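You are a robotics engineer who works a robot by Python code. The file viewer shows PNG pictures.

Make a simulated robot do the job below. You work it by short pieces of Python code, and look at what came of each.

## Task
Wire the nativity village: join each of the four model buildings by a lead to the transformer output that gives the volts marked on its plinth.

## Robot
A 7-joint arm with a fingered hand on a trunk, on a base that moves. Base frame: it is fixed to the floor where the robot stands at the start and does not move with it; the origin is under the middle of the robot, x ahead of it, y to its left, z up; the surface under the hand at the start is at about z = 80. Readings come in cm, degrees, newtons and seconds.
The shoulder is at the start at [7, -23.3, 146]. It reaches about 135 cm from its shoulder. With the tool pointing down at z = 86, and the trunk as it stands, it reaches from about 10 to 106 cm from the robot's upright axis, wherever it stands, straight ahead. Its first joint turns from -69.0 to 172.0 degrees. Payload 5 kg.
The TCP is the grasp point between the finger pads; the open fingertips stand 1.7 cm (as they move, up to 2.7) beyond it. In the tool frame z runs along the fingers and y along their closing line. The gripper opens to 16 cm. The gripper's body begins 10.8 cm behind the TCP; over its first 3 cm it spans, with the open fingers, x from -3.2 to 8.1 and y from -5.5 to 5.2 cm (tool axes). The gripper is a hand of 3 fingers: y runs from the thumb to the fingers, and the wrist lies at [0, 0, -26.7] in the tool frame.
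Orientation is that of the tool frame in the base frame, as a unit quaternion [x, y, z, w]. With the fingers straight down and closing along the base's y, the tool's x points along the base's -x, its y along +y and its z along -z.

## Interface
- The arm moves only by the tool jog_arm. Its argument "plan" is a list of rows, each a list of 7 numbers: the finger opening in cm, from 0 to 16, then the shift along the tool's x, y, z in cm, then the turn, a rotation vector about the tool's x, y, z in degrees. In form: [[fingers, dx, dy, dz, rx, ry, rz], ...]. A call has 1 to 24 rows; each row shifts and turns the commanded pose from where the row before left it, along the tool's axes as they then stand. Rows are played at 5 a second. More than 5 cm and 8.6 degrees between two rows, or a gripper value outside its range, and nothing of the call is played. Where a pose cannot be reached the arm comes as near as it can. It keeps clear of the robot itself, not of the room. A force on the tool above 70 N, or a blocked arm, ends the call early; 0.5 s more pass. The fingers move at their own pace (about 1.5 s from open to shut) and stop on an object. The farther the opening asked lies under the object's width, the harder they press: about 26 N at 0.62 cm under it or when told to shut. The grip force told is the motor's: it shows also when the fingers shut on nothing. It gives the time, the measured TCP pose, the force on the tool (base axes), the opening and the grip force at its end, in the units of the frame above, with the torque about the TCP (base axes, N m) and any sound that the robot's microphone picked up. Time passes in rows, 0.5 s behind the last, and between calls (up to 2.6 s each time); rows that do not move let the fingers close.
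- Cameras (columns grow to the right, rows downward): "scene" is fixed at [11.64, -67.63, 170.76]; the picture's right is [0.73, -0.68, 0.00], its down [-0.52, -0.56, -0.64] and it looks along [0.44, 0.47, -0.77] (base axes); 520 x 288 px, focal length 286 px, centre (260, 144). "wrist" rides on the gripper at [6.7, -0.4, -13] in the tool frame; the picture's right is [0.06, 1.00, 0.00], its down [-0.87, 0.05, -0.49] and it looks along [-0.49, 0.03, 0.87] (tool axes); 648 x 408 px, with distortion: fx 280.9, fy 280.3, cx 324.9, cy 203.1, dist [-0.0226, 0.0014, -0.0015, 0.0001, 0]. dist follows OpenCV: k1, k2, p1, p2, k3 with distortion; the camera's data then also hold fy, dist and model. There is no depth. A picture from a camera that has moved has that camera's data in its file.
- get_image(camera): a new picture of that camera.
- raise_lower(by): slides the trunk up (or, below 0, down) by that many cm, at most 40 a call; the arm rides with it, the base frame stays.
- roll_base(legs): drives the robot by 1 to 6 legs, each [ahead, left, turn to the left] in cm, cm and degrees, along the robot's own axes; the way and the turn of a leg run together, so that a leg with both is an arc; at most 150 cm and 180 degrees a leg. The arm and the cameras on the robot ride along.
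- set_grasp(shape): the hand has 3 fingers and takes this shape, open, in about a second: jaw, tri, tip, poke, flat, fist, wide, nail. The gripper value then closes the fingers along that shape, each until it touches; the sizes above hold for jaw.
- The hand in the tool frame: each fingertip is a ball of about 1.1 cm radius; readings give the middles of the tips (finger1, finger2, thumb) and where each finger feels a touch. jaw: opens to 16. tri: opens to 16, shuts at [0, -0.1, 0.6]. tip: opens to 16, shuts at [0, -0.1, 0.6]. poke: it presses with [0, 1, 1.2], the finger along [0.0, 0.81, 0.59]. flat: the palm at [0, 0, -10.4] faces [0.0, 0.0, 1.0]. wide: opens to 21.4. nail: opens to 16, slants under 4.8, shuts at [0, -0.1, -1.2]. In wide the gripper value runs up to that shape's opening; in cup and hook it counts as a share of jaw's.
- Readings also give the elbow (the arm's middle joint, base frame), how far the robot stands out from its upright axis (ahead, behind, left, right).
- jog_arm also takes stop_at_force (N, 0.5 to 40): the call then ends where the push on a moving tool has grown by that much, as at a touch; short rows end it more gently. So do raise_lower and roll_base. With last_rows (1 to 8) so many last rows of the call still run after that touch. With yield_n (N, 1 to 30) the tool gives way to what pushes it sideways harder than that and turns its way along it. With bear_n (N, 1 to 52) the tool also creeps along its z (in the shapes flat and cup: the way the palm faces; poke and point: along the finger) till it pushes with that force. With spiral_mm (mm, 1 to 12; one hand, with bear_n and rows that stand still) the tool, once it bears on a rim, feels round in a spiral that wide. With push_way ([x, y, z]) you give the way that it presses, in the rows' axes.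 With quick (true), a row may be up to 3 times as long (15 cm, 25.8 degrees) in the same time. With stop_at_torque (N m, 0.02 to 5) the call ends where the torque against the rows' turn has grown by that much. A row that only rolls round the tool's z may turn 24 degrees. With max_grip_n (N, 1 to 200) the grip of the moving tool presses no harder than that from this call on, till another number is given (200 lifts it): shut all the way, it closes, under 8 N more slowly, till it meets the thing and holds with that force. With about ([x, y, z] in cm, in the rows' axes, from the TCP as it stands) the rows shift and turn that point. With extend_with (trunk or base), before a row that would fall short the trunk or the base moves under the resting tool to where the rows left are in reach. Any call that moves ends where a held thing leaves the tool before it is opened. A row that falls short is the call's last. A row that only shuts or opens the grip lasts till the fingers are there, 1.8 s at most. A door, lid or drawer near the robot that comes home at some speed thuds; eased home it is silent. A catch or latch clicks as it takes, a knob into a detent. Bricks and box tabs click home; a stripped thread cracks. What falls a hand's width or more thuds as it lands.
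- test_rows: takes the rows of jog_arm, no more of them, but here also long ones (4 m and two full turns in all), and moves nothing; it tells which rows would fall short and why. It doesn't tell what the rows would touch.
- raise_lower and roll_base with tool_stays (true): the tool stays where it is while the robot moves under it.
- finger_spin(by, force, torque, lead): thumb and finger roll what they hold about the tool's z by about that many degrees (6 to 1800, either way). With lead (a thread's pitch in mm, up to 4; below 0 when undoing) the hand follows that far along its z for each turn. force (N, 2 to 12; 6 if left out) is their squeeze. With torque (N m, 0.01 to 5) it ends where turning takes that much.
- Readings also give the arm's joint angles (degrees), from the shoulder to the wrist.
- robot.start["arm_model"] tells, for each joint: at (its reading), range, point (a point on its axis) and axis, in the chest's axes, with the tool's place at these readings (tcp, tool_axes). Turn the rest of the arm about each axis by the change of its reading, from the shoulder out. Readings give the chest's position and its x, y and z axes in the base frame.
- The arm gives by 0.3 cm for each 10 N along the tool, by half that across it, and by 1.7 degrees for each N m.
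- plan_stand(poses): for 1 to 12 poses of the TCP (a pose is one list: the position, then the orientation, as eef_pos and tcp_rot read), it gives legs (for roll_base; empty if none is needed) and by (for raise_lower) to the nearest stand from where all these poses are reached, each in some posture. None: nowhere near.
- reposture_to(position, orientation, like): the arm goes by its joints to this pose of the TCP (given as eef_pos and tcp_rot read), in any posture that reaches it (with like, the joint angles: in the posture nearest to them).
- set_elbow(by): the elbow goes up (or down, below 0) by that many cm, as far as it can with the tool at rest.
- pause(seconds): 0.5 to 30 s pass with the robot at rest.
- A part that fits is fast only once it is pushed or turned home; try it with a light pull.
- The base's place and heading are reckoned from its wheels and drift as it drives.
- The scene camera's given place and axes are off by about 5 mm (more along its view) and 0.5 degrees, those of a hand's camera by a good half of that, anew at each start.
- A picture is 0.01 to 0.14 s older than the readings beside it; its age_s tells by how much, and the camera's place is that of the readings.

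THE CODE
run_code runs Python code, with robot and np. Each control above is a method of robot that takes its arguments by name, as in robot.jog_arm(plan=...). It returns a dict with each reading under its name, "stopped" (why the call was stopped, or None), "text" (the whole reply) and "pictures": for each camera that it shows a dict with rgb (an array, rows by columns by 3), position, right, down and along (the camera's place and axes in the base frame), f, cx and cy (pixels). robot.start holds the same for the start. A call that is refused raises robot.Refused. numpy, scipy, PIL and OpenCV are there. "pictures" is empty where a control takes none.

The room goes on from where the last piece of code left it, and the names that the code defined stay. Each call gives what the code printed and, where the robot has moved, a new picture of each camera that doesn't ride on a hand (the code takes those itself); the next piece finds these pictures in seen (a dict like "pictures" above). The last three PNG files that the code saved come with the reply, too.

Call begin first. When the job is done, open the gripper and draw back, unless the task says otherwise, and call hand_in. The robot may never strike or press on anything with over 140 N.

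Request:
begin()

```text
The code runs in /workdir/runs/start0.
t: 0.0
eef_pos: [63.55, 27.81, 113.25]
tcp_rot: [0.0, 1.0, -0.001, -0.001]
contact_force: [-0.5, -0.1, -0.6]
wrist_torque: [0.01, 0.04, -0.03]
finger_gap: 15.99
grasp_force: 0.1
shape: jaw
fingertips: [[1.46, 9.03, 0.7], [-1.51, 8.96, 0.59], [-0.02, -9.16, 0.44]]
joint angles: [109.0, -7.0, -108.0, 93.9, -68.5, 17.3, 101.2]
elbow: [59.88, -12.95, 162.93]
trunk travel left (down, up): [-85.0, 9.0]
robot x, y, heading: [-0.05, -0.25, -0.0]
stands out: [68.9, 28.0, 38.1, 31.1]
chest position: [0.68, -0.0, 145.96]
chest axes: [[1.0, 0.0, -0.0048], [0.0, 1.0, 0.0005], [0.0048, -0.0005, 1.0]]
at 0 s; pictures: scene
```

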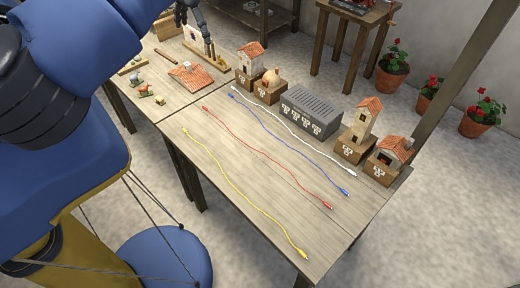

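```python
from PIL import Image
import cv2, json
print(robot.start.keys())
print(robot.start['arm_model'])
r=robot.get_image(camera='scene'); s=r['pictures']['scene']
print({k:v for k,v in s.items() if k!='rgb'})
Image.fromarray(s['rgb']).resize((1560,864),Image.LANCZOS).save('scene.png')
r=robot.get_image(camera='wrist'); w=r['pictures']['wrist']
print({k:v for k,v in w.items() if k!='rgb'})
Image.fromarray(w['rgb']).resize((1296,816),Image.LANCZOS).save('wrist.png')
print(r['text'])
```

```text
dict_keys(['stopped', 'text', 't', 'eef_pos', 'tcp_rot', 'contact_force', 'wrist_torque', 'finger_gap', 'grasp_force', 'shape', 'fingertips', 'joint angles', 'elbow', 'trunk travel left (down, up)', 'robot x, y, heading', 'stands out', 'chest position', 'chest axes', 'pictures', 'arm_model'])
{'at': [109.03, -6.98, -108.03, 93.89, -68.47, 17.29, 101.17], 'range': [[-66.0, 170.0], [-23.0, 147.0], [-147.0, 147.0], [2.0, 144.0], [-84.0, 84.0], [-115.0, 115.0], [-172.0, 172.0]], 'point': [[6.31, -14.46, 0.09], [6.31, -23.25, 0.1], [22.09, -21.2, 5.62], [58.89, -12.85, 17.28], [59.43, 27.43, 3.48], [62.25, 27.96, -5.49], [62.3, 27.96, -10.99]], 'axis': [[0.0, -1.0, 0.0005], [0.3306, -0.0005, -0.9438], [0.9368, 0.1218, 0.3281], [-0.3499, 0.3076, 0.8848], [0.9341, 0.1855, 0.3049], [-0.1939, 0.981, -0.0029], [0.0085, -0.0013, -1.0]], 'slides': [False, False, False, False, False, False, False], 'tcp': [62.48, 27.93, -32.16], 'tool_axes': [[-1.0, -0.0001, -0.0085], [-0.0001, 1.0, -0.0013], [0.0085, -0.0013, -1.0]]}
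{'position': array([ 11.64, -67.63, 170.76]), 'right': array([ 0.7341, -0.6791,  0.    ]), 'down': array([-0.5208, -0.5631, -0.6416]), 'along': array([ 0.4357,  0.471 , -0.767 ]), 'f': 285.5, 'cx': 260.0, 'cy': 144.0, 'age_s': 0.041}
{'position': array([ 57.03,  27.51, 126.15]), 'right': array([-0.0635,  0.998 ,  0.0011]), 'down': array([0.8694, 0.0548, 0.491 ]), 'along': array([ 0.49  ,  0.0321, -0.8711]), 'f': 280.9, 'cx': 324.9, 'cy': 203.1, 'fy': 280.3, 'dist': array([-0.0226,  0.0014, -0.0015,  0.0001,  0.    ]), 'model': 'radial', 'age_s': 0.018}
taken
at 0 s; pictures: scene.png, wrist.png
```

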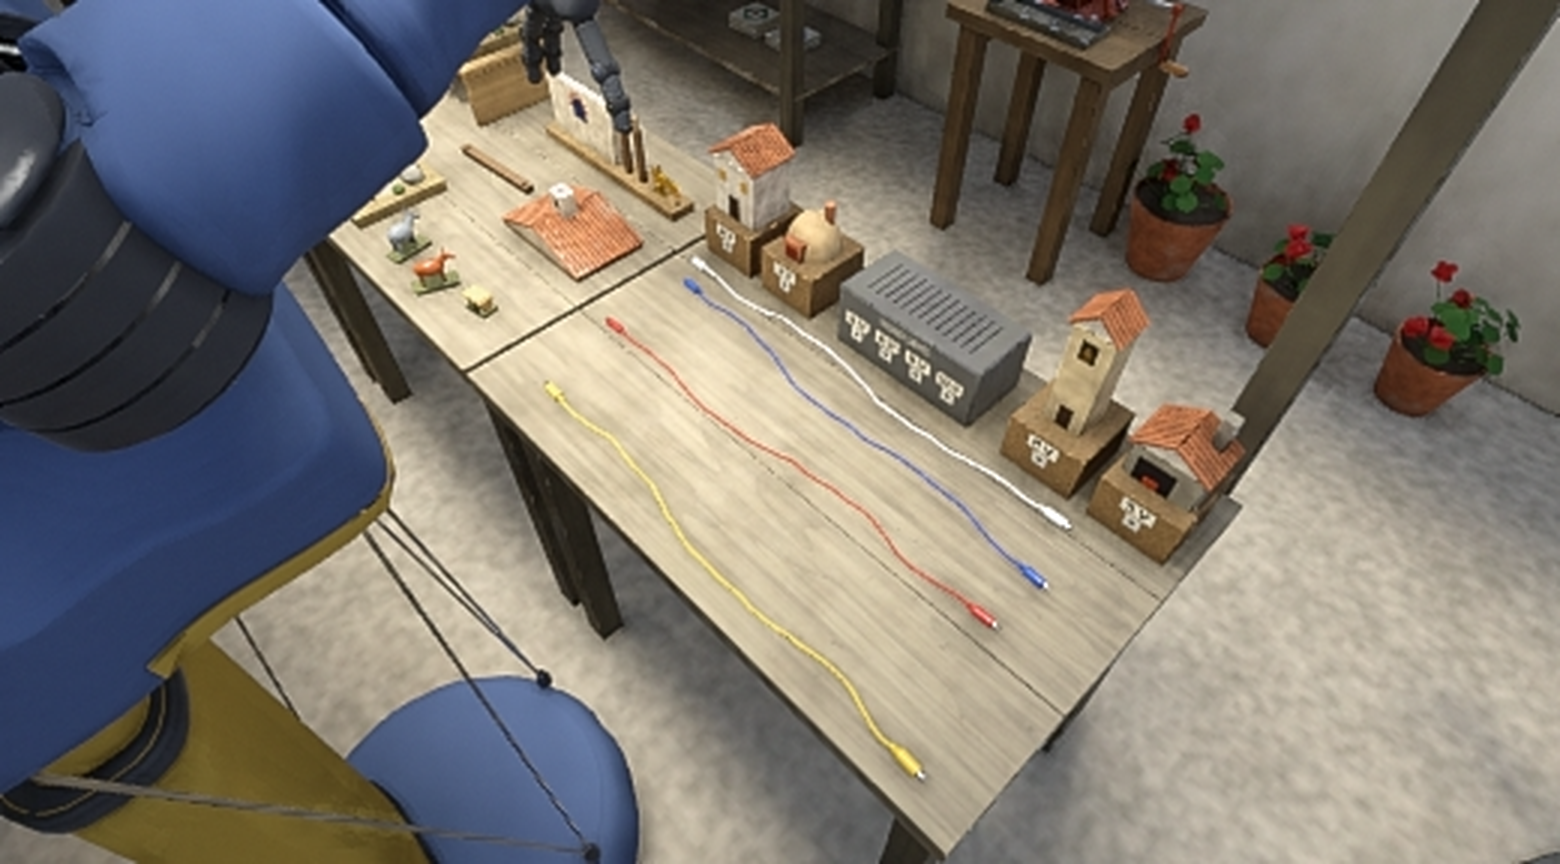

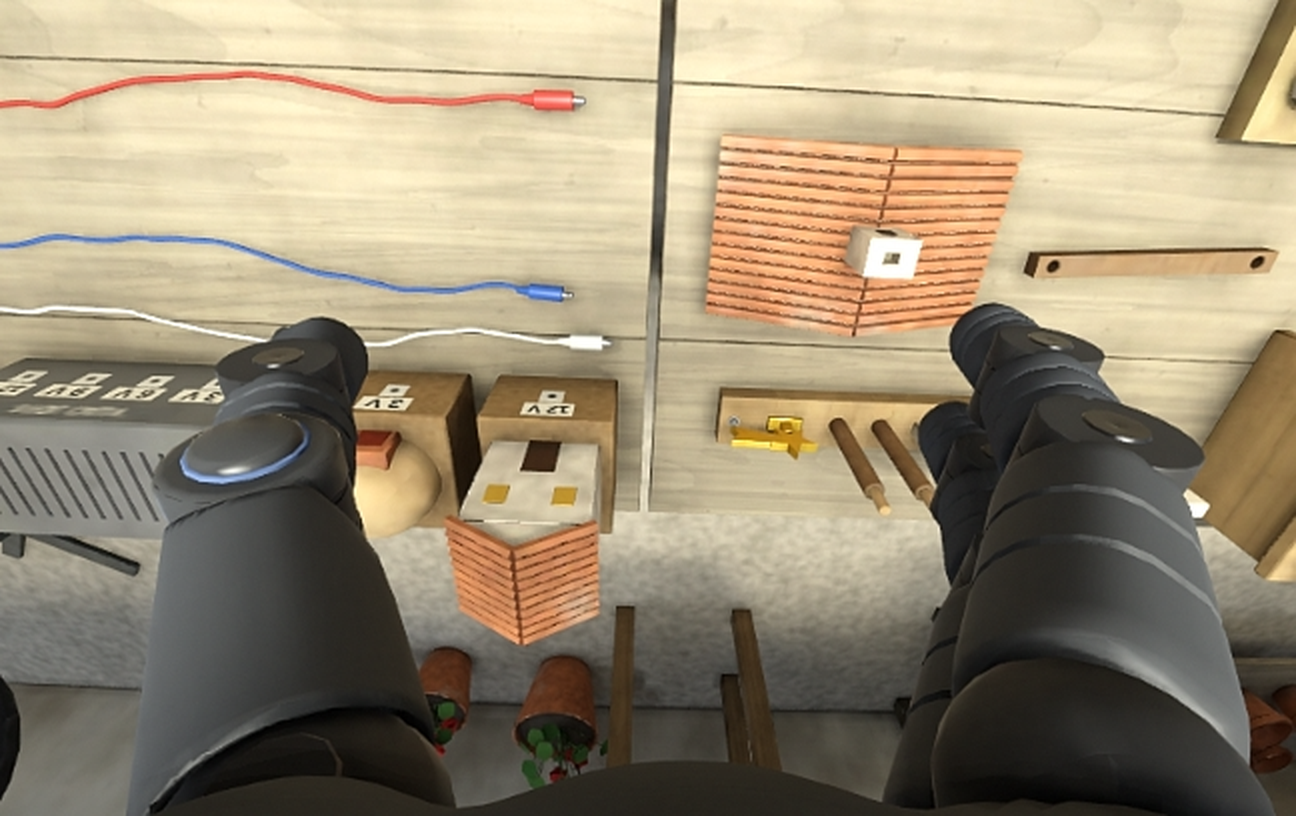

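```python
from scipy.spatial.transform import Rotation as Rot
import time, pickle
np.set_printoptions(precision=2, suppress=True, linewidth=160)
def ray(p,u,v):
    if 'dist' in p:
        K=np.array([[p['f'],0,p['cx']],[0,p['fy'],p['cy']],[0,0,1.]])
        x,y=cv2.undistortPoints(np.array([[[u,v]]],float),K,np.array(p['dist'],float))[0,0]
    else:
        x=(u-p['cx'])/p['f']; y=(v-p['cy'])/p['f']
    d=x*np.array(p['right'])+y*np.array(p['down'])+np.array(p['along'])
    return np.array(p['position'],float), d/np.linalg.norm(d)
def onplane(p,u,v,val=80,ax=2):
    o,d=ray(p,u,v); return o+d*(val-o[ax])/d[ax]
def proj(p,X):
    X=np.array(X,float)-p['position']
    c=np.array([X@p['right'],X@p['down'],X@p['along']])
    if 'dist' in p:
        K=np.array([[p['f'],0,p['cx']],[0,p['fy'],p['cy']],[0,0,1.]])
        return cv2.projectPoints(c[None],np.zeros(3),np.zeros(3),K,np.array(p['dist'],float))[0][0,0]
    return np.array([p['cx']+p['f']*c[0]/c[2],p['cy']+p['f']*c[1]/c[2]])
def tri(obs):
    A=np.zeros((3,3));b=np.zeros(3)
    for p,u,v in obs:
        o,d=ray(p,u,v); M=np.eye(3)-np.outer(d,d); A+=M; b+=M@o
    X=np.linalg.solve(A,b)
    return X,[proj(p,X)-[u,v] for p,u,v in obs]
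for n,(u,v) in dict(yL=(553,392),yR=(908,762),rL=(616,325),rR=(983,616),bL=(692,286),bR=(1034,577),wL=(702,265),wR=(1056,518),
   h1a=(707,252),h1b=(751,277),h2b=(808,317),tL=(839,338),tR=(968,424),tow_a=(1003,455),tow_b=(1066,497),sm_a=(1088,512),sm_b=(1163,563),
   corner1=(945,858),corner2=(1240,505),corner3=(468,372)).items():
    print(n,onplane(s,u/3-.33,v/3-.33,80.3))
for n,(u,v) in dict(rL=(555,100),bL=(545,292),wL=(585,343),h1a=(617,380),h1b=(499,376)).items():
    print(n,onplane(w,u/2,v/2,80.3))
w0=w;s0=s
```

```text
yL [44.22 15.76 80.3 ]
yR [ 42.39 -53.88  80.3 ]
rL [59.1  21.08 80.3 ]
rR [ 61.42 -48.57  80.3 ]
bL [73.44 20.26 80.3 ]
bR [ 70.06 -49.46  80.3 ]
wL [77.97 23.24 80.3 ]
wR [ 79.13 -46.17  80.3 ]
h1a [80.74 25.3  80.3 ]
h1b [81.88 15.48 80.3 ]
h2b [82.05  2.31 80.3 ]
tL [82.25 -4.26 80.3 ]
tR [ 83.2  -28.53  80.3 ]
tow_a [ 82.37 -35.24  80.3 ]
tow_b [ 82.8 -45.1  80.3]
sm_a [ 82.9 -48.4  80.3]
sm_b [ 83.23 -58.98  80.3 ]
corner1 [ 38.13 -62.5   80.3 ]
corner2 [ 98.18 -61.05  80.3 ]
corner3 [37.29 27.59 80.3 ]
rL [57.98 20.78 80.3 ]
bL [72.35 19.7  80.3 ]
wL [76.79 23.09 80.3 ]
h1a [80.26 26.04 80.3 ]
h1b [80.53 15.3  80.3 ]
at 0 s; pictures: none, as the robot has not moved
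```

```python
ST={'r':robot.start,'g':16.0}
def upd(r):
    if 'eef_pos' in r: ST['r']=r
    return r
def pose():
    r=ST['r']; return np.array(r['eef_pos'],float), Rot.from_quat(r['tcp_rot'])
R0=Rot.from_quat([0,1,0,0])
def ori(yaw=0,tilt=0,roll=0):
    # tilt>0: fingers point ahead (away from camera side), yaw about base z
    return Rot.from_euler('z',yaw,degrees=True)*Rot.from_euler('x',roll,degrees=True)*Rot.from_euler('y',-tilt,degrees=True)*R0
def rows_to(p0,Ra,p1,Rb,g,step=3.0,rstep=6.0,n=None):
    p0=np.array(p0,float);p1=np.array(p1,float)
    rv=(Ra.inv()*Rb).as_rotvec()
    if n is None: n=int(max(1,np.ceil(np.linalg.norm(p1-p0)/step),np.ceil(np.degrees(np.linalg.norm(rv))/rstep)))
    rows=[];Rc=Ra
    for i in range(n):
        d=Rc.inv().apply((p1-p0)/n)
        rows.append([float(g),*map(float,d),*map(float,np.degrees(rv/n))])
        Rc=Rc*Rot.from_rotvec(rv/n)
    return rows
def brief(r):
    p=np.array(r['eef_pos']);R=Rot.from_quat(r['tcp_rot'])
    e=(R*R0.inv()).as_euler('ZXY',degrees=True)
    print(f"t={r['t']} pos={p} yaw/roll/tilt={np.array([e[0],e[1],-e[2]])} F={r['contact_force']} T={r['wrist_torque']} gap={r['finger_gap']} gf={r['grasp_force']} J={r['joint angles']} stop={r['stopped']}")
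    std={'stopped','text','t','eef_pos','tcp_rot','contact_force','wrist_torque','finger_gap','grasp_force','shape','fingertips','joint angles','elbow','trunk travel left (down, up)','robot x, y, heading','stands out','chest position','chest axes','pictures'}
    ex={k:v for k,v in r.items() if k not in std}
    if ex: print('   extra',ex)
def jog(rows,**kw):
    for i in range(0,len(rows),24):
        r=upd(robot.jog_arm(plan=rows[i:i+24],**kw))
        if r['stopped']: break
    ST['g']=rows[-1][0]
    return r
def goto(p=None,R=None,g=None,step=3.0,rstep=6.0,quiet=False,n=None,**kw):
    p0,Ra=pose()
    if p is None:p=p0
    if R is None:R=Ra
    if g is None:g=ST['g']
    r=jog(rows_to(p0,Ra,p,R,g,step,rstep,n),**kw)
    if not quiet: brief(r)
    return r
def test(p,R):
    p0,Ra=pose()
    print(robot.test_rows(plan=rows_to(p0,Ra,p,R,ST['g'],step=20,rstep=20))['text'])
PICS={}
def snap(name,cam='wrist',scale=2,rot=True,save=True):
    p=robot.get_image(camera=cam)['pictures'][cam]
    p=dict(p); p['tcp']=pose(); PICS[name]=p
    if save:
        im=Image.fromarray(p['rgb'])
        im=im.resize((im.width*scale,im.height*scale),Image.LANCZOS)
        im.save(name+'.png')
    return p
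def crop(p,u0,v0,u1,v1,name,scale=6,marks=()):
    im=cv2.resize(p['rgb'][v0:v1,u0:u1],None,fx=scale,fy=scale,interpolation=cv2.INTER_CUBIC)
    im=np.ascontiguousarray(im)
    for u in range((u0+9)//10*10,u1,10):
        x=int((u-u0+.5)*scale); cv2.line(im,(x,0),(x,8),(255,0,255),1)
        if u%20==0 or scale>=6: cv2.putText(im,str(u),(x-12,20),0,.4,(255,0,255),1)
    for v in range((v0+9)//10*10,v1,10):
        y=int((v-v0+.5)*scale); cv2.line(im,(0,y),(8,y),(255,0,255),1)
        if v%20==0 or scale>=6: cv2.putText(im,str(v),(10,y+4),0,.4,(255,0,255),1)
    for (u,v) in marks:
        cv2.drawMarker(im,(int((u-u0+.5)*scale),int((v-v0+.5)*scale)),(0,255,0),cv2.MARKER_CROSS,12,1)
    Image.fromarray(im).save(name+'.png')
print(ori(0,20).apply([0,0,1]))
test([62,-16,100],ori(0,15))
r=goto([60,-16,113],ori(0,0))
print(r['text'])
snap('w1');
```

```text
[ 0.34  0.   -0.94]
every row is in reach
fingertips at the last pose, as now bent (base frame): [[60.7, -6.9, 98.9], [63.6, -6.9, 99.7], [62.0, -25.1, 99.5]]
t=4.2 pos=[ 59.81 -15.87 113.08] yaw/roll/tilt=[-0.    0.   -0.11] F=[-0.2, 0.6, 0.1] T=[-0.01, -0.01, 0.0] gap=16.0 gf=0.0 J=[114.7, 37.2, -117.4, 127.8, -69.0, 8.2, 87.4] stop=None
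   extra {"joints allow a turn about the tool's z of": [80.0, -260.0]}
t: 4.2
eef_pos: [59.81, -15.87, 113.08]
tcp_rot: [0.0, 1.0, 0.0, -0.001]
contact_force: [-0.2, 0.6, 0.1]
wrist_torque: [-0.01, -0.01, 0.0]
finger_gap: 16.0
grasp_force: 0.0
shape: jaw
fingertips: [[1.43, 9.02, 0.6], [-1.55, 8.96, 0.64], [-0.02, -9.16, 0.44]]
joint angles: [114.7, 37.2, -117.4, 127.8, -69.0, 8.2, 87.4]
elbow: [50.33, -54.5, 164.1]
joints allow a turn about the tool's z of: [80.0, -260.0]
trunk travel left (down, up): [-85.0, 9.0]
robot x, y, heading: [-0.05, -0.25, -0.0]
stands out: [64.4, 28.0, 28.0, 64.6]
chest position: [0.67, -0.58, 146.0]
chest axes: [[1.0, -0.0001, -0.0041], [0.0001, 1.0, 0.0038], [0.0041, -0.0038, 1.0]]
at 4 s; pictures: scene, w1.png
```

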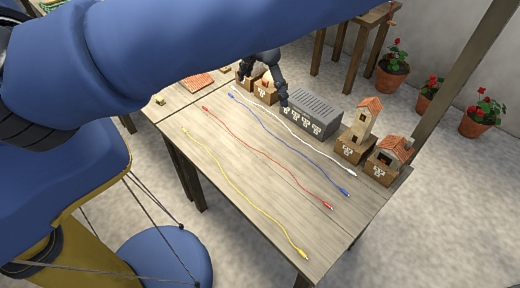

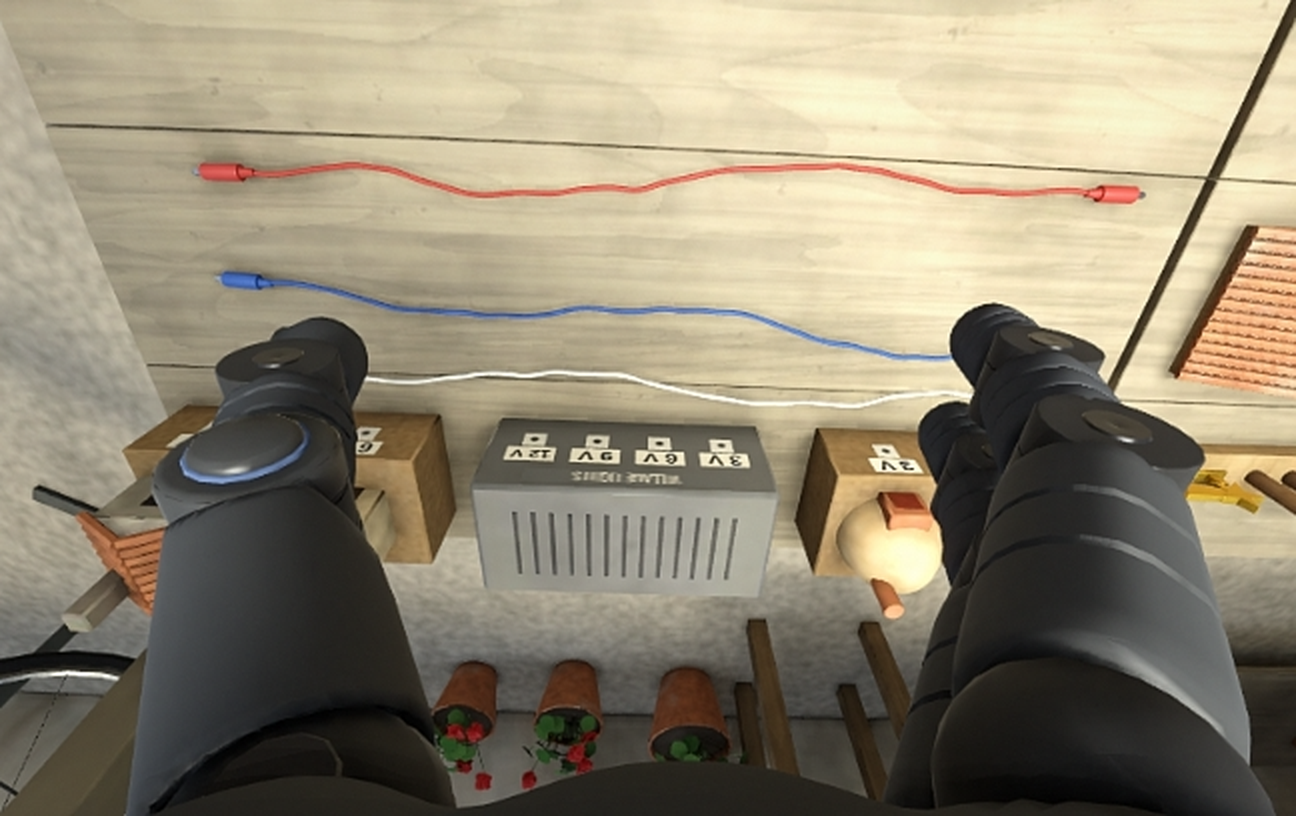

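```python
goto([70,-16,91],ori(0,20))
snap('a_t')
goto([70,8,91],ori(0,20))
snap('a_2',save=False)
goto([70,20,91],ori(0,20))
snap('a_1',save=False)
for n in ['a_t','a_2','a_1']:
    Image.fromarray(PICS[n]['rgb'][::-1,::-1]).resize((1296,816),Image.LANCZOS).save(n+'.png')
```

```text
t=7.1 pos=[ 70.05 -16.05  90.94] yaw/roll/tilt=[-0.05  0.36 20.04] F=[0.0, -0.1, -0.1] T=[0.0, 0.0, 0.01] gap=16.0 gf=0.0 J=[92.7, 35.2, -123.5, 116.6, -54.9, -31.5, 75.7] stop=None
   extra {"joints allow a turn about the tool's z of": [100.0, -250.0]}
t=9.4 pos=[70.12  8.28 90.84] yaw/roll/tilt=[-0.06 -0.34 20.28] F=[-0.9, -0.6, -0.5] T=[-0.04, -0.05, 0.0] gap=16.0 gf=0.1 J=[91.4, 9.2, -117.0, 106.2, -66.3, -26.2, 96.1] stop=None
   extra {"joints allow a turn about the tool's z of": [80.0, -280.0]}
t=11.0 pos=[70.09 19.73 91.24] yaw/roll/tilt=[ 0.36  0.05 19.81] F=[-0.2, -0.3, -0.8] T=[0.02, 0.02, -0.02] gap=16.0 gf=0.1 J=[90.3, -1.4, -114.5, 96.8, -68.2, -22.4, 97.9] stop=None
   extra {"joints allow a turn about the tool's z of": [80.0, -290.0]}
at 11 s; pictures: scene, a_t.png, a_2.png, a_1.png
```

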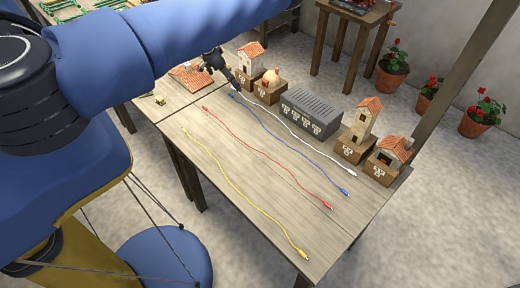

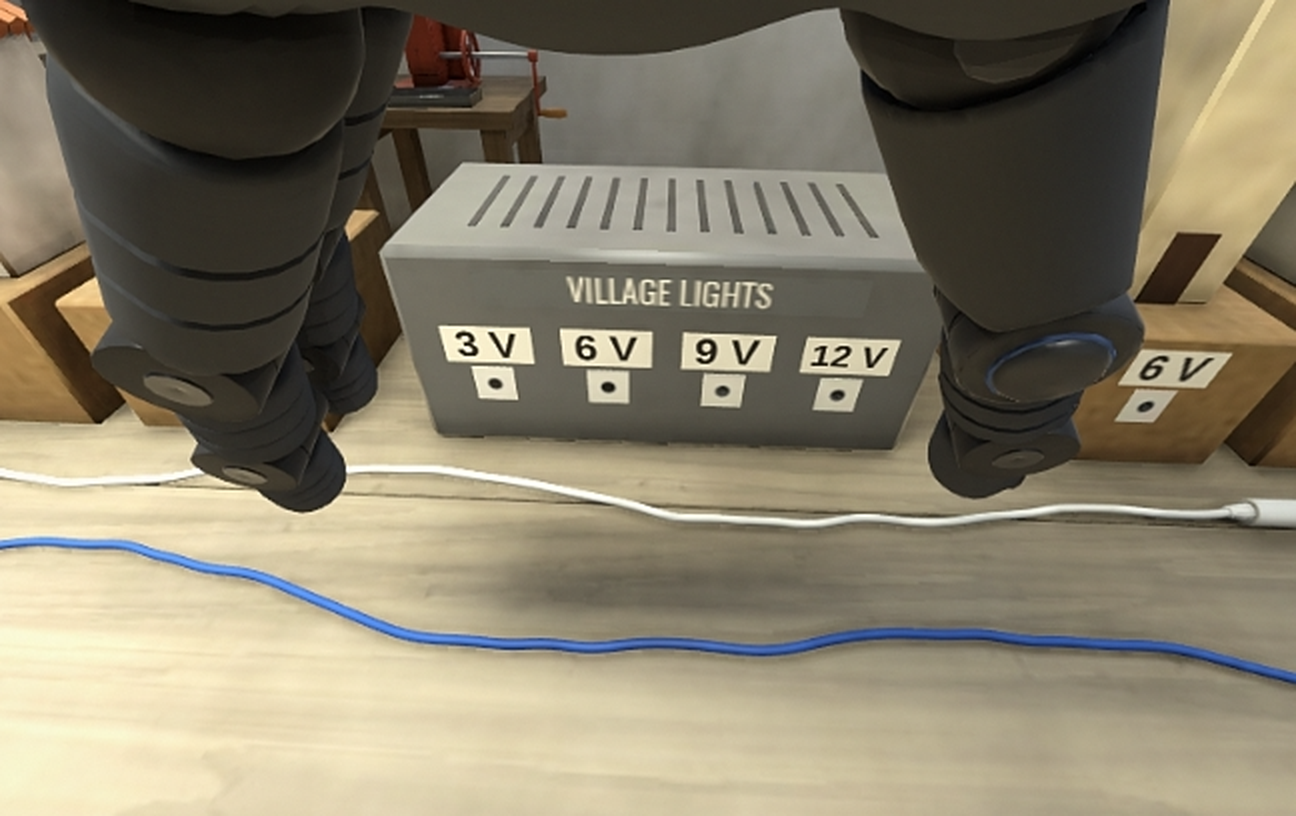

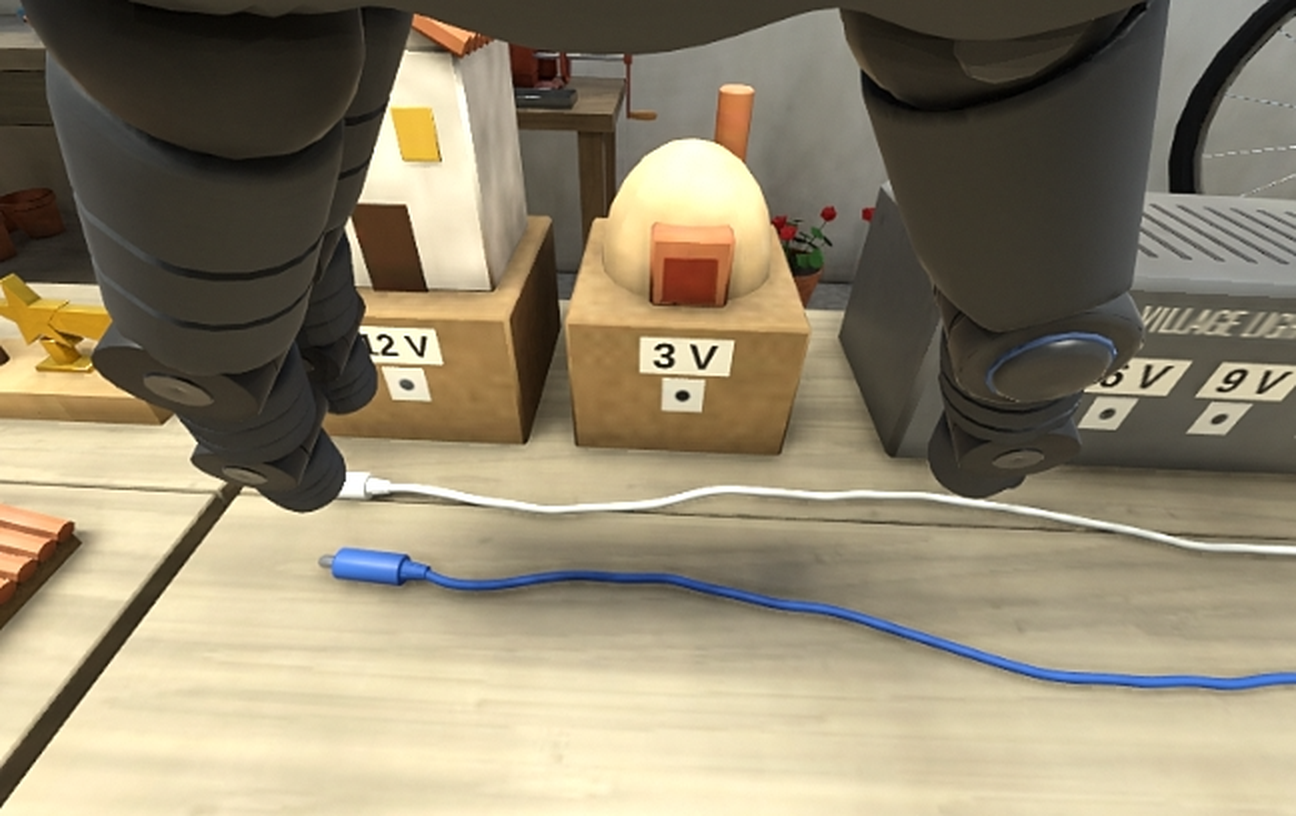

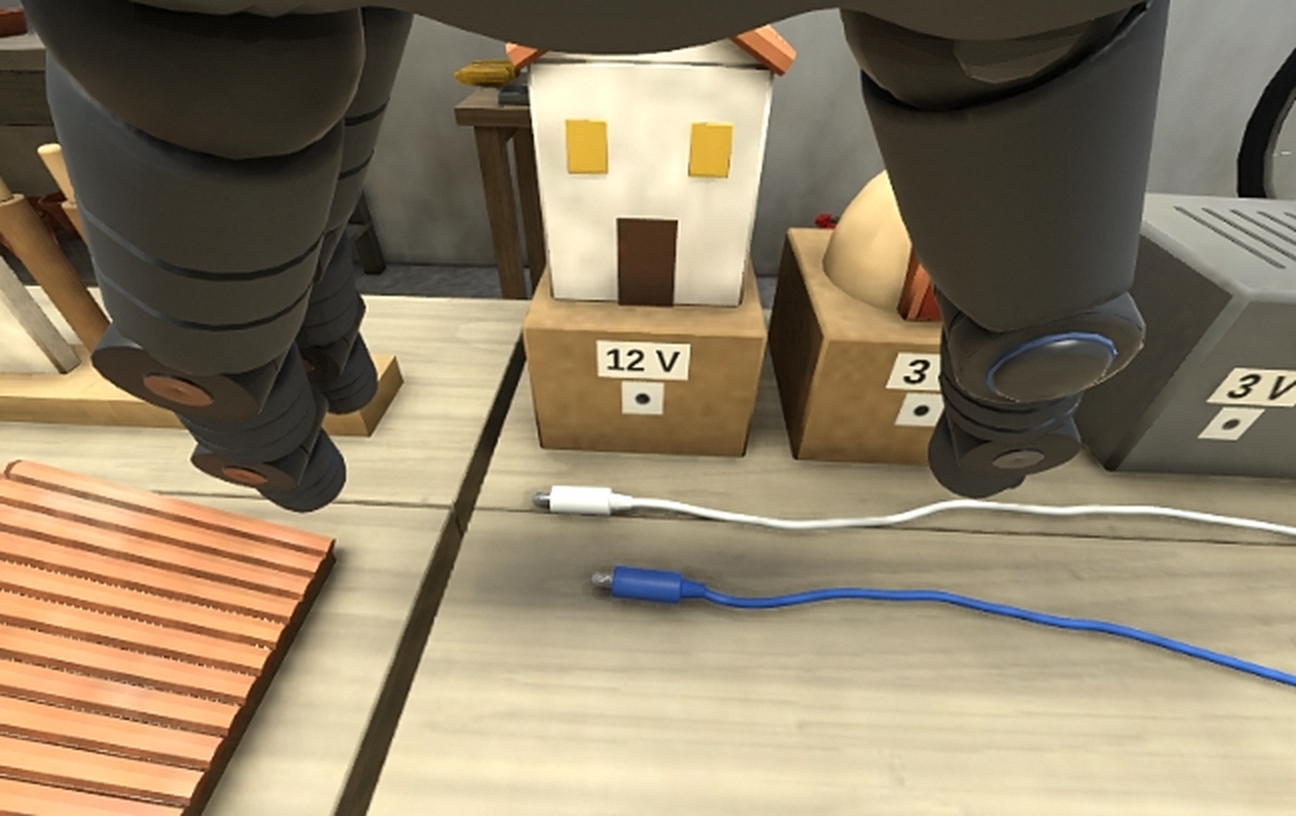

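```python
goto([70,-4,91],ori(0,20),quiet=True); snap('a_t2',save=False)
goto([70,-28,91],ori(0,20),quiet=True); snap('a_t3',save=False)
goto([70,-40,91],ori(0,20)); snap('a_3',save=False)
goto([70,-53,91],ori(0,20)); snap('a_4',save=False)
for n in ['a_t3','a_3','a_4']:
    Image.fromarray(PICS[n]['rgb'][::-1,::-1]).resize((1296,816),Image.LANCZOS).save(n+'.png')
```

```text
t=17.5 pos=[ 69.79 -39.69  91.13] yaw/roll/tilt=[-0.17 -0.32 20.04] F=[-0.3, 0.1, 0.4] T=[-0.02, 0.06, 0.0] gap=16.0 gf=0.0 J=[96.6, 61.8, -123.2, 117.5, -51.1, -25.6, 48.8] stop=None
   extra {"joints allow a turn about the tool's z of": [130.0, -220.0]}
t=19.0 pos=[ 69.94 -53.17  91.01] yaw/roll/tilt=[-0.21  0.15 20.04] F=[-0.3, 0.1, 0.2] T=[-0.01, 0.01, 0.0] gap=16.0 gf=0.1 J=[88.7, 72.9, -115.5, 109.0, -47.0, -19.8, 29.9] stop=None
   extra {"joints allow a turn about the tool's z of": [140.0, -200.0]}
at 19 s; pictures: scene, a_t3.png, a_3.png, a_4.png
```

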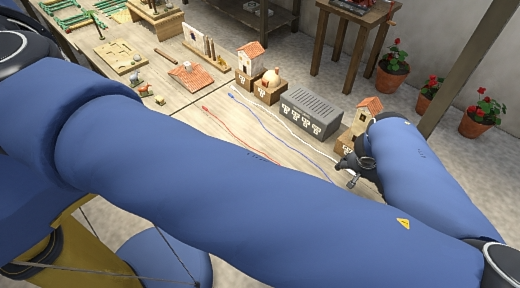

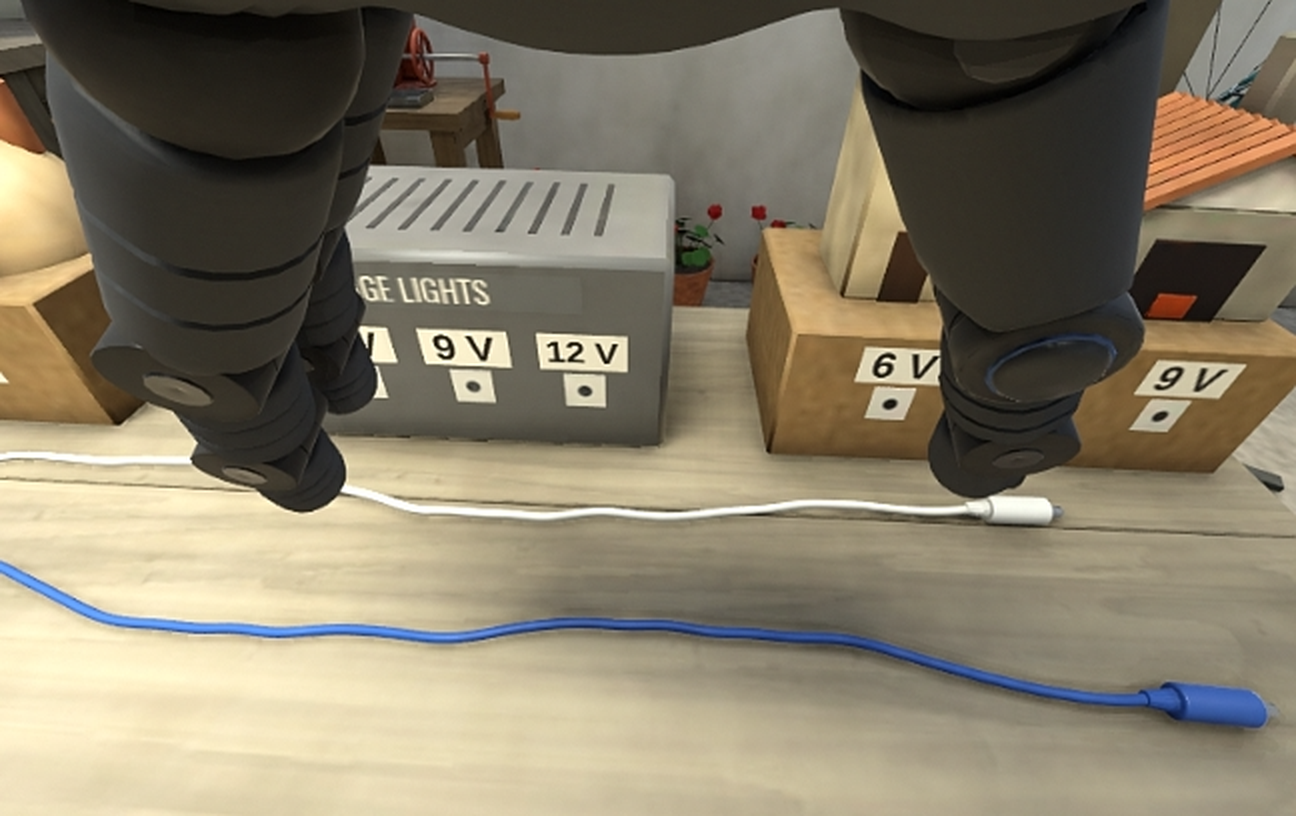

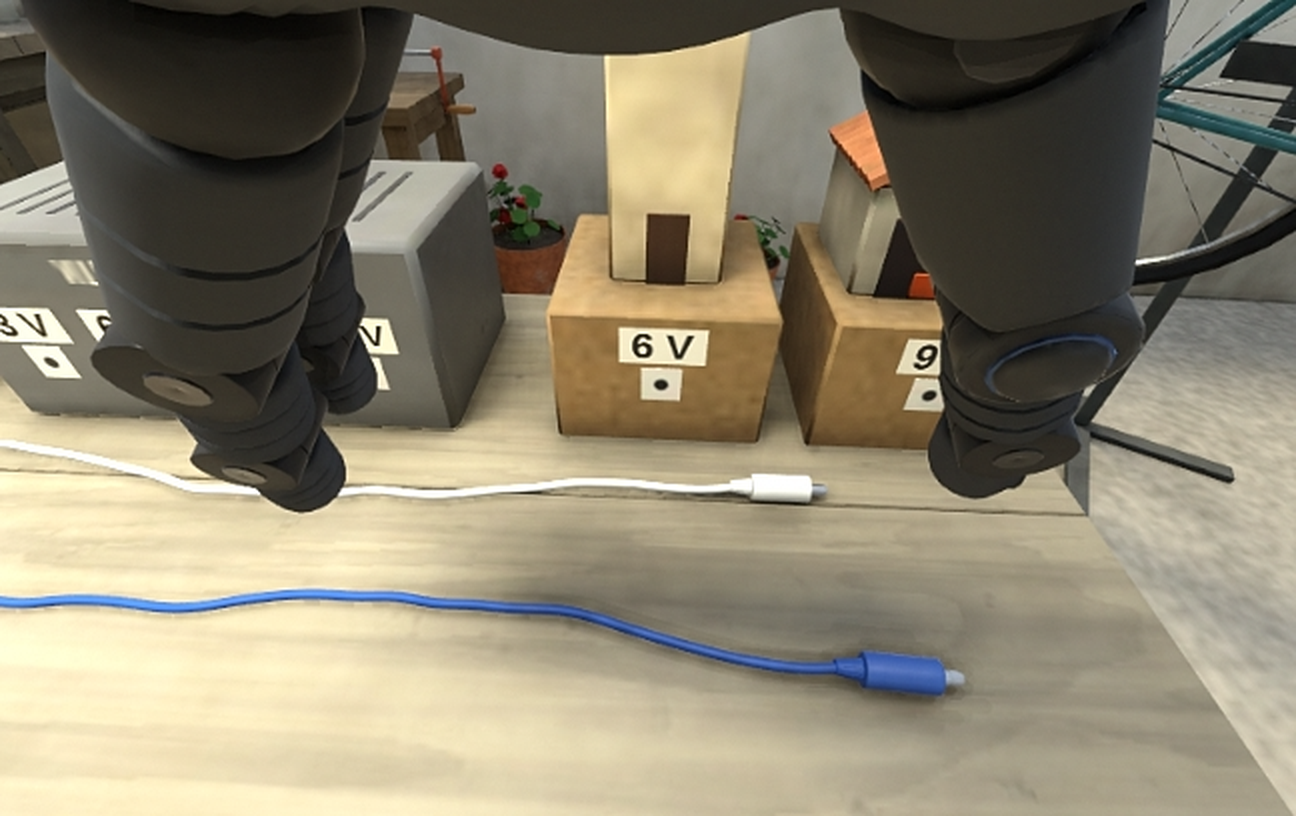

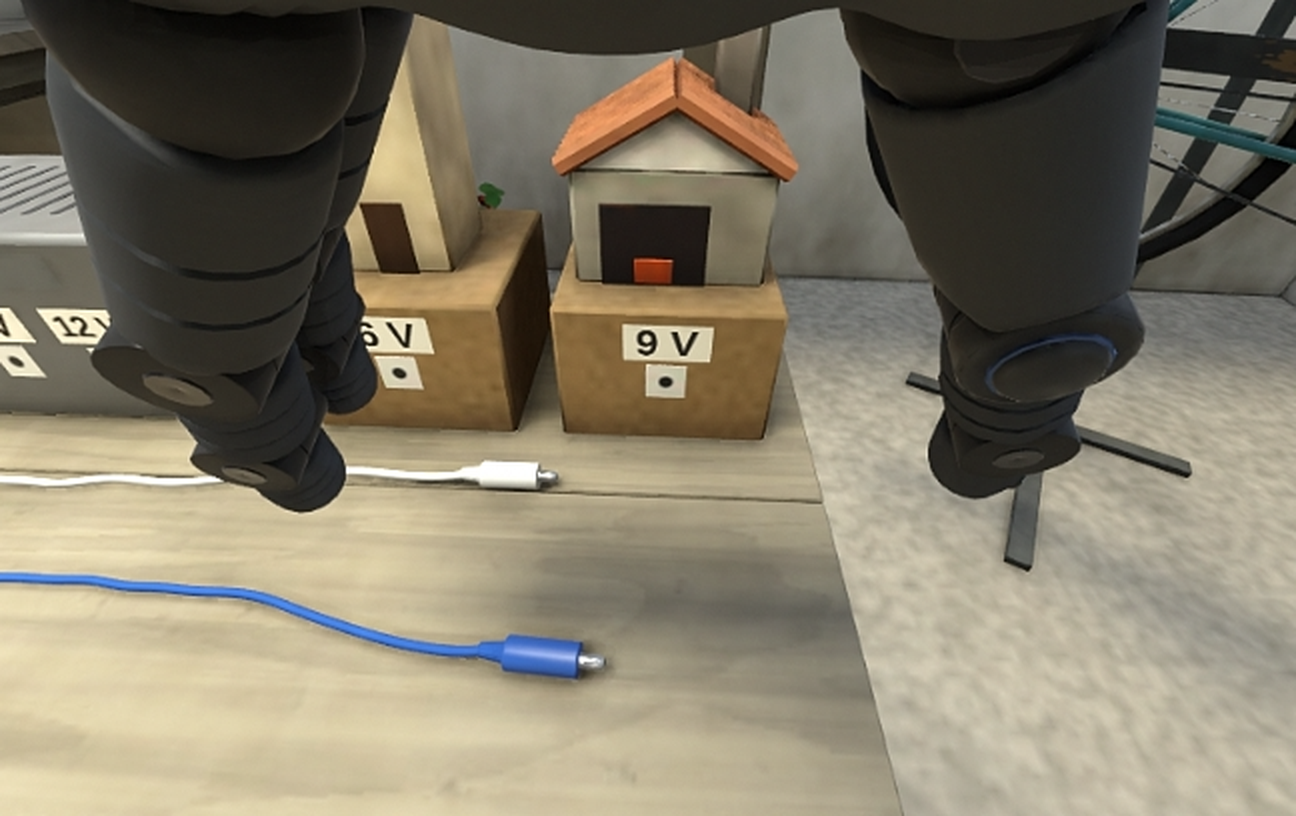

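```python
PICS['w0']=w0; w0['tcp']=(np.array(robot.start['eef_pos']),Rot.from_quat(robot.start['tcp_rot']))
def fl(U,V): return 647.25-U/2,407.25-V/2
def nf(U,V): return U/2-.25,V/2-.25
def blob(p,u,v,rad=4.2):
    g=p['rgb'].astype(float).mean(2)
    for it in range(4):
        ui,vi=int(round(u)),int(round(v)); k=7
        yy,xx=np.mgrid[vi-k:vi+k+1,ui-k:ui+k+1]; sub=g[vi-k:vi+k+1,ui-k:ui+k+1]
        m=(xx-u)**2+(yy-v)**2<=rad**2
        hi=np.percentile(sub[m],90); lo=sub[m].min()
        wt=np.clip((hi-sub)/(hi-lo)-0.3,0,0.5)*m
        u=(wt*xx).sum()/wt.sum(); v=(wt*yy).sum()/wt.sum()
    return u,v
O={'H':[('a_1',642,399),('a_2',406,384),('w0',552,396)],
'O':[('a_2',682,396),('a_1',921,410),('w1',885,452),('w0',395,391)],
'T3':[('a_t',495,383),('a_1',1231,424),('a_3',51,362),('w1',721,446)],
'T6':[('a_t',608,387),('a_2',1108,413),('w1',659,443)],
'T9':[('a_t',722,391),('a_2',1220,418),('a_t3',473,386),('a_4',15,361),('w1',597,441)],
'T12':[('a_t',837,395),('a_t3',585,390),('w1',535,439)],
'W':[('a_t',1146,407),('a_t3',890,404),('a_3',661,385),('a_4',400,373),('w1',367,433)],
'S':[('a_t3',1160,416),('a_3',929,395),('a_4',666,381)]}
OBS={}
SOCK={}
for k,l in O.items():
    obs=[]
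    for n,U,V in l:
        u,v=(nf if n[0]=='w' else fl)(U,V)
        try: u2,v2=blob(PICS[n],u,v,2.8 if n[0]=='w' else 5)
        except Exception as e: u2,v2=u,v
        obs.append((n,u2,v2))
    OBS[k]=obs
    X,res=tri([(PICS[n],u,v) for n,u,v in obs]); SOCK[k]=X
    print(k,X,np.array(res).round(1).tolist())
for n in PICS:
    p=PICS[n]; t,R=p['tcp']
    print(n,R.inv().apply(p['position']-t),R.inv().apply(p['along']).round(4).tolist())
```

```text
H [80.47 20.43 83.58] [[0.9, -0.7], [0.2, 0.1], [-0.6, 0.3]]
O [80.61  6.93 83.59] [[0.6, -1.0], [-0.0, -1.8], [0.4, 1.7], [-0.8, -0.3]]
T3 [80.81 -8.18 83.57] [[0.2, -0.1], [-1.0, -2.9], [-0.2, 0.9], [0.2, 1.1]]
T6 [ 80.79 -13.8   83.74] [[0.2, 0.2], [-0.9, -1.8], [0.2, 0.9]]
T9 [ 81.05 -19.48  83.48] [[-0.6, -1.1], [1.0, -2.8], [0.3, -0.6], [1.2, 3.0], [-0.4, 0.8]]
T12 [ 80.99 -25.03  83.67] [[-0.6, -0.8], [1.0, -0.3], [-0.2, 0.6]]
W [ 81.36 -40.13  83.53] [[0.4, -1.6], [0.3, -1.0], [-1.3, -0.6], [1.2, 2.2], [-0.1, 0.6]]
S [ 81.72 -53.7   83.47] [[0.9, -1.0], [-0.9, -0.8], [0.3, 1.9]]
w1 [  6.63  -0.53 -12.84] [-0.4909, 0.0319, 0.8706]
a_t [  6.73  -0.54 -12.84] [-0.4937, 0.0321, 0.8691]
a_2 [  6.56  -0.37 -13.06] [-0.4885, 0.0295, 0.872]
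a_1 [  6.53  -0.46 -12.81] [-0.49, 0.0318, 0.8711]
a_t2 [  6.81  -0.69 -12.86] [-0.4913, 0.0299, 0.8704]
a_t3 [  6.68  -0.36 -12.73] [-0.4931, 0.0297, 0.8695]
a_3 [  6.72  -0.35 -12.95] [-0.4923, 0.03, 0.8699]
a_4 [  6.72  -0.46 -12.71] [-0.4896, 0.0309, 0.8714]
w0 [  6.55  -0.33 -12.89] [-0.4917, 0.0338, 0.8701]
at 19 s; pictures: none, as the robot has not moved
```

```python
from scipy.optimize import least_squares
CAL=np.zeros(6)
def corr(p,c=None):
    c=CAL if c is None else c
    q=dict(p); M=np.stack([p['right'],p['down'],p['along']],1)
    U,_,Vt=np.linalg.svd(M); M=U@Vt
    q['position']=p['position']+M@c[3:6]
    M=M@Rot.from_rotvec(np.radians(c[:3])).as_matrix()
    q['right'],q['down'],q['along']=M.T
    return q
def bundle(OBS,X0,verbose=True):
    keys=list(OBS); names=sorted({n for k in keys for n,_,_ in OBS[k]})
    def f(x):
        c=x[:6]; res=[c[:3]/.35,c[3:]/.3]
        cams={}
        for i,n in enumerate(names):
            d=x[6+3*len(keys)+6*i:][:6]
            cams[n]=corr(PICS[n],c+d); res+= [d[:3]/.1,d[3:]/.06]
        for i,k in enumerate(keys):
            for n,u,v in OBS[k]:
                res.append((proj(cams[n],x[6+3*i:9+3*i])-[u,v])/.4)
        return np.concatenate(res)
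    x0=np.concatenate([np.zeros(6)]+[X0[k] for k in keys]+[np.zeros(6*len(names))])
    s=least_squares(f,x0); cov=np.linalg.inv(s.jac.T@s.jac); sd=np.sqrt(np.diag(cov))
    if verbose:
        print('cal',s.x[:6],'+-',sd[:6],'chi',2*s.cost,len(s.fun)-len(x0))
        for i,k in enumerate(keys): print(k,s.x[6+3*i:9+3*i],sd[6+3*i:9+3*i])
    return s.x[:6],{k:s.x[6+3*i:9+3*i] for i,k in enumerate(keys)}
CAL,SOCK=bundle(OBS,SOCK)
def T(l,f=fl):
    return tri([(corr(PICS[n]),*f(U,V)) for n,U,V in l])
print('bR tip',T([('a_3',964,679),('a_4',606,662)]))
print('bR front',T([('a_3',944,677),('a_4',579,660)]))
print('bR back',T([('a_3',862,669),('a_4',503,653)]))
print('bL tip',T([('a_2',319,562),('a_1',591,579)]))
print('wR tip',T([('a_3',828,490),('a_4',558,478),('a_t3',1065,514)]))
print('plinth corner',T([('a_3',758,441),('a_4',516,430)]))
print('plinth corner',T([('a_2',527,442),('a_1',746,456)]))
```

```text
cal [-0.26  0.02  0.4   0.03 -0.1  -0.23] +- [0.24 0.11 0.08 0.3  0.25 0.25] chi 14.91917423676388 36
H [80.33 20.44 83.81] [0.3  0.31 0.25]
O [80.59  6.94 83.72] [0.3  0.31 0.23]
T3 [80.81 -8.15 83.7 ] [0.28 0.32 0.23]
T6 [ 80.82 -13.79  83.75] [0.27 0.31 0.24]
T9 [ 80.93 -19.42  83.71] [0.27 0.31 0.24]
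T12 [ 81.02 -25.03  83.69] [0.29 0.31 0.25]
W [ 81.18 -40.12  83.68] [0.28 0.31 0.24]
S [ 81.41 -53.64  83.62] [0.29 0.31 0.25]
bR tip (array([ 68.79, -51.94,  79.95]), [array([-0.11, -0.66]), array([-0.04,  0.65])])
bR front (array([ 68.62, -50.98,  80.36]), [array([-0.12, -0.8 ]), array([-0.06,  0.8 ])])
bR back (array([ 68.86, -48.07,  80.11]), [array([-0.12, -1.17]), array([-0.15,  1.17])])
bL tip (array([72.28, 21.96, 80.55]), [array([-0.13,  0.55]), array([ 0.06, -0.57])])
wR tip (array([ 77.7 , -48.61,  80.23]), [array([-1.2 , -1.16]), array([0.45, 1.12]), array([0.9 , 0.05])])
plinth corner (array([ 81.74, -45.56,  79.55]), [array([ 0.03, -0.95]), array([-0.05,  0.95])])
plinth corner (array([80.43, 14.89, 80.19]), [array([ 0.01, -0.14]), array([-0.01,  0.14])])
at 19 s; pictures: none, as the robot has not moved
```

```python
goto([62,-40,95],ori(0,0))
ims=[]
for sh in ['tri','tip','nail']:
    r=upd(robot.set_grasp(shape=sh)); print(sh,r['finger_gap'],r['fingertips'])
    for g in [4,2.4,1.4]:
        r=jog([[g,0,0,0,0,0,0]]*2); print('  ',g,r['finger_gap'],r['fingertips'])
    p=snap('sh_'+sh,save=False)
    Image.fromarray(p['rgb'][::-1,::-1]).resize((1296,816),Image.LANCZOS).save('sh_'+sh+'.png')
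```

```text
t=21.4 pos=[ 62.12 -39.97  94.76] yaw/roll/tilt=[ 0.11  0.   -0.11] F=[-0.1, 0.1, -1.0] T=[0.04, 0.02, -0.01] gap=16.0 gf=0.1 J=[92.9, 61.0, -114.1, 115.5, -69.9, -8.1, 52.7] stop=None
   extra {"joints allow a turn about the tool's z of": [120.0, -230.0]}
tri 16.0 [[1.43, 9.02, 0.6], [-1.55, 8.96, 0.64], [-0.02, -9.16, 0.44]]
   4 4.01 [[1.53, 3.05, 0.61], [-1.52, 3.0, 0.59], [0.05, -3.06, 0.48]]
   2.4 2.41 [[1.53, 2.22, 0.62], [-1.48, 2.26, 0.65], [0.07, -2.27, 0.44]]
   1.4 1.29 [[1.54, 1.71, 0.63], [-1.5, 1.63, 0.57], [-0.04, -1.75, 0.51]]
tip 15.93 [[1.52, 8.79, 0.65], [-1.48, 8.8, 0.78], [-0.03, -8.98, 0.61]]
   4 4.01 [[1.53, 3.02, 0.53], [-1.51, 3.02, 0.54], [-0.07, -3.18, 0.46]]
   2.4 2.39 [[1.49, 2.12, 0.72], [-1.49, 2.07, 0.59], [0.06, -2.3, 0.37]]
   1.4 1.46 [[1.42, 1.71, 0.61], [-1.53, 1.77, 0.65], [-0.02, -1.8, 0.44]]
nail 15.97 [[1.5, 8.79, 0.66], [-1.47, 8.85, 0.74], [0.05, -8.88, 0.57]]
   4 3.88 [[1.45, 3.1, -1.25], [-1.46, 3.03, -1.15], [0.05, -3.23, -1.3]]
   2.4 2.32 [[1.49, 2.17, -1.06], [-1.51, 2.1, -1.16], [-0.01, -2.54, -1.32]]
   1.4 1.3 [[1.51, 1.68, -1.07], [-1.41, 1.76, -1.15], [-0.04, -1.94, -1.34]]
at 40 s; pictures: scene, sh_tri.png, sh_tip.png, sh_nail.png
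```

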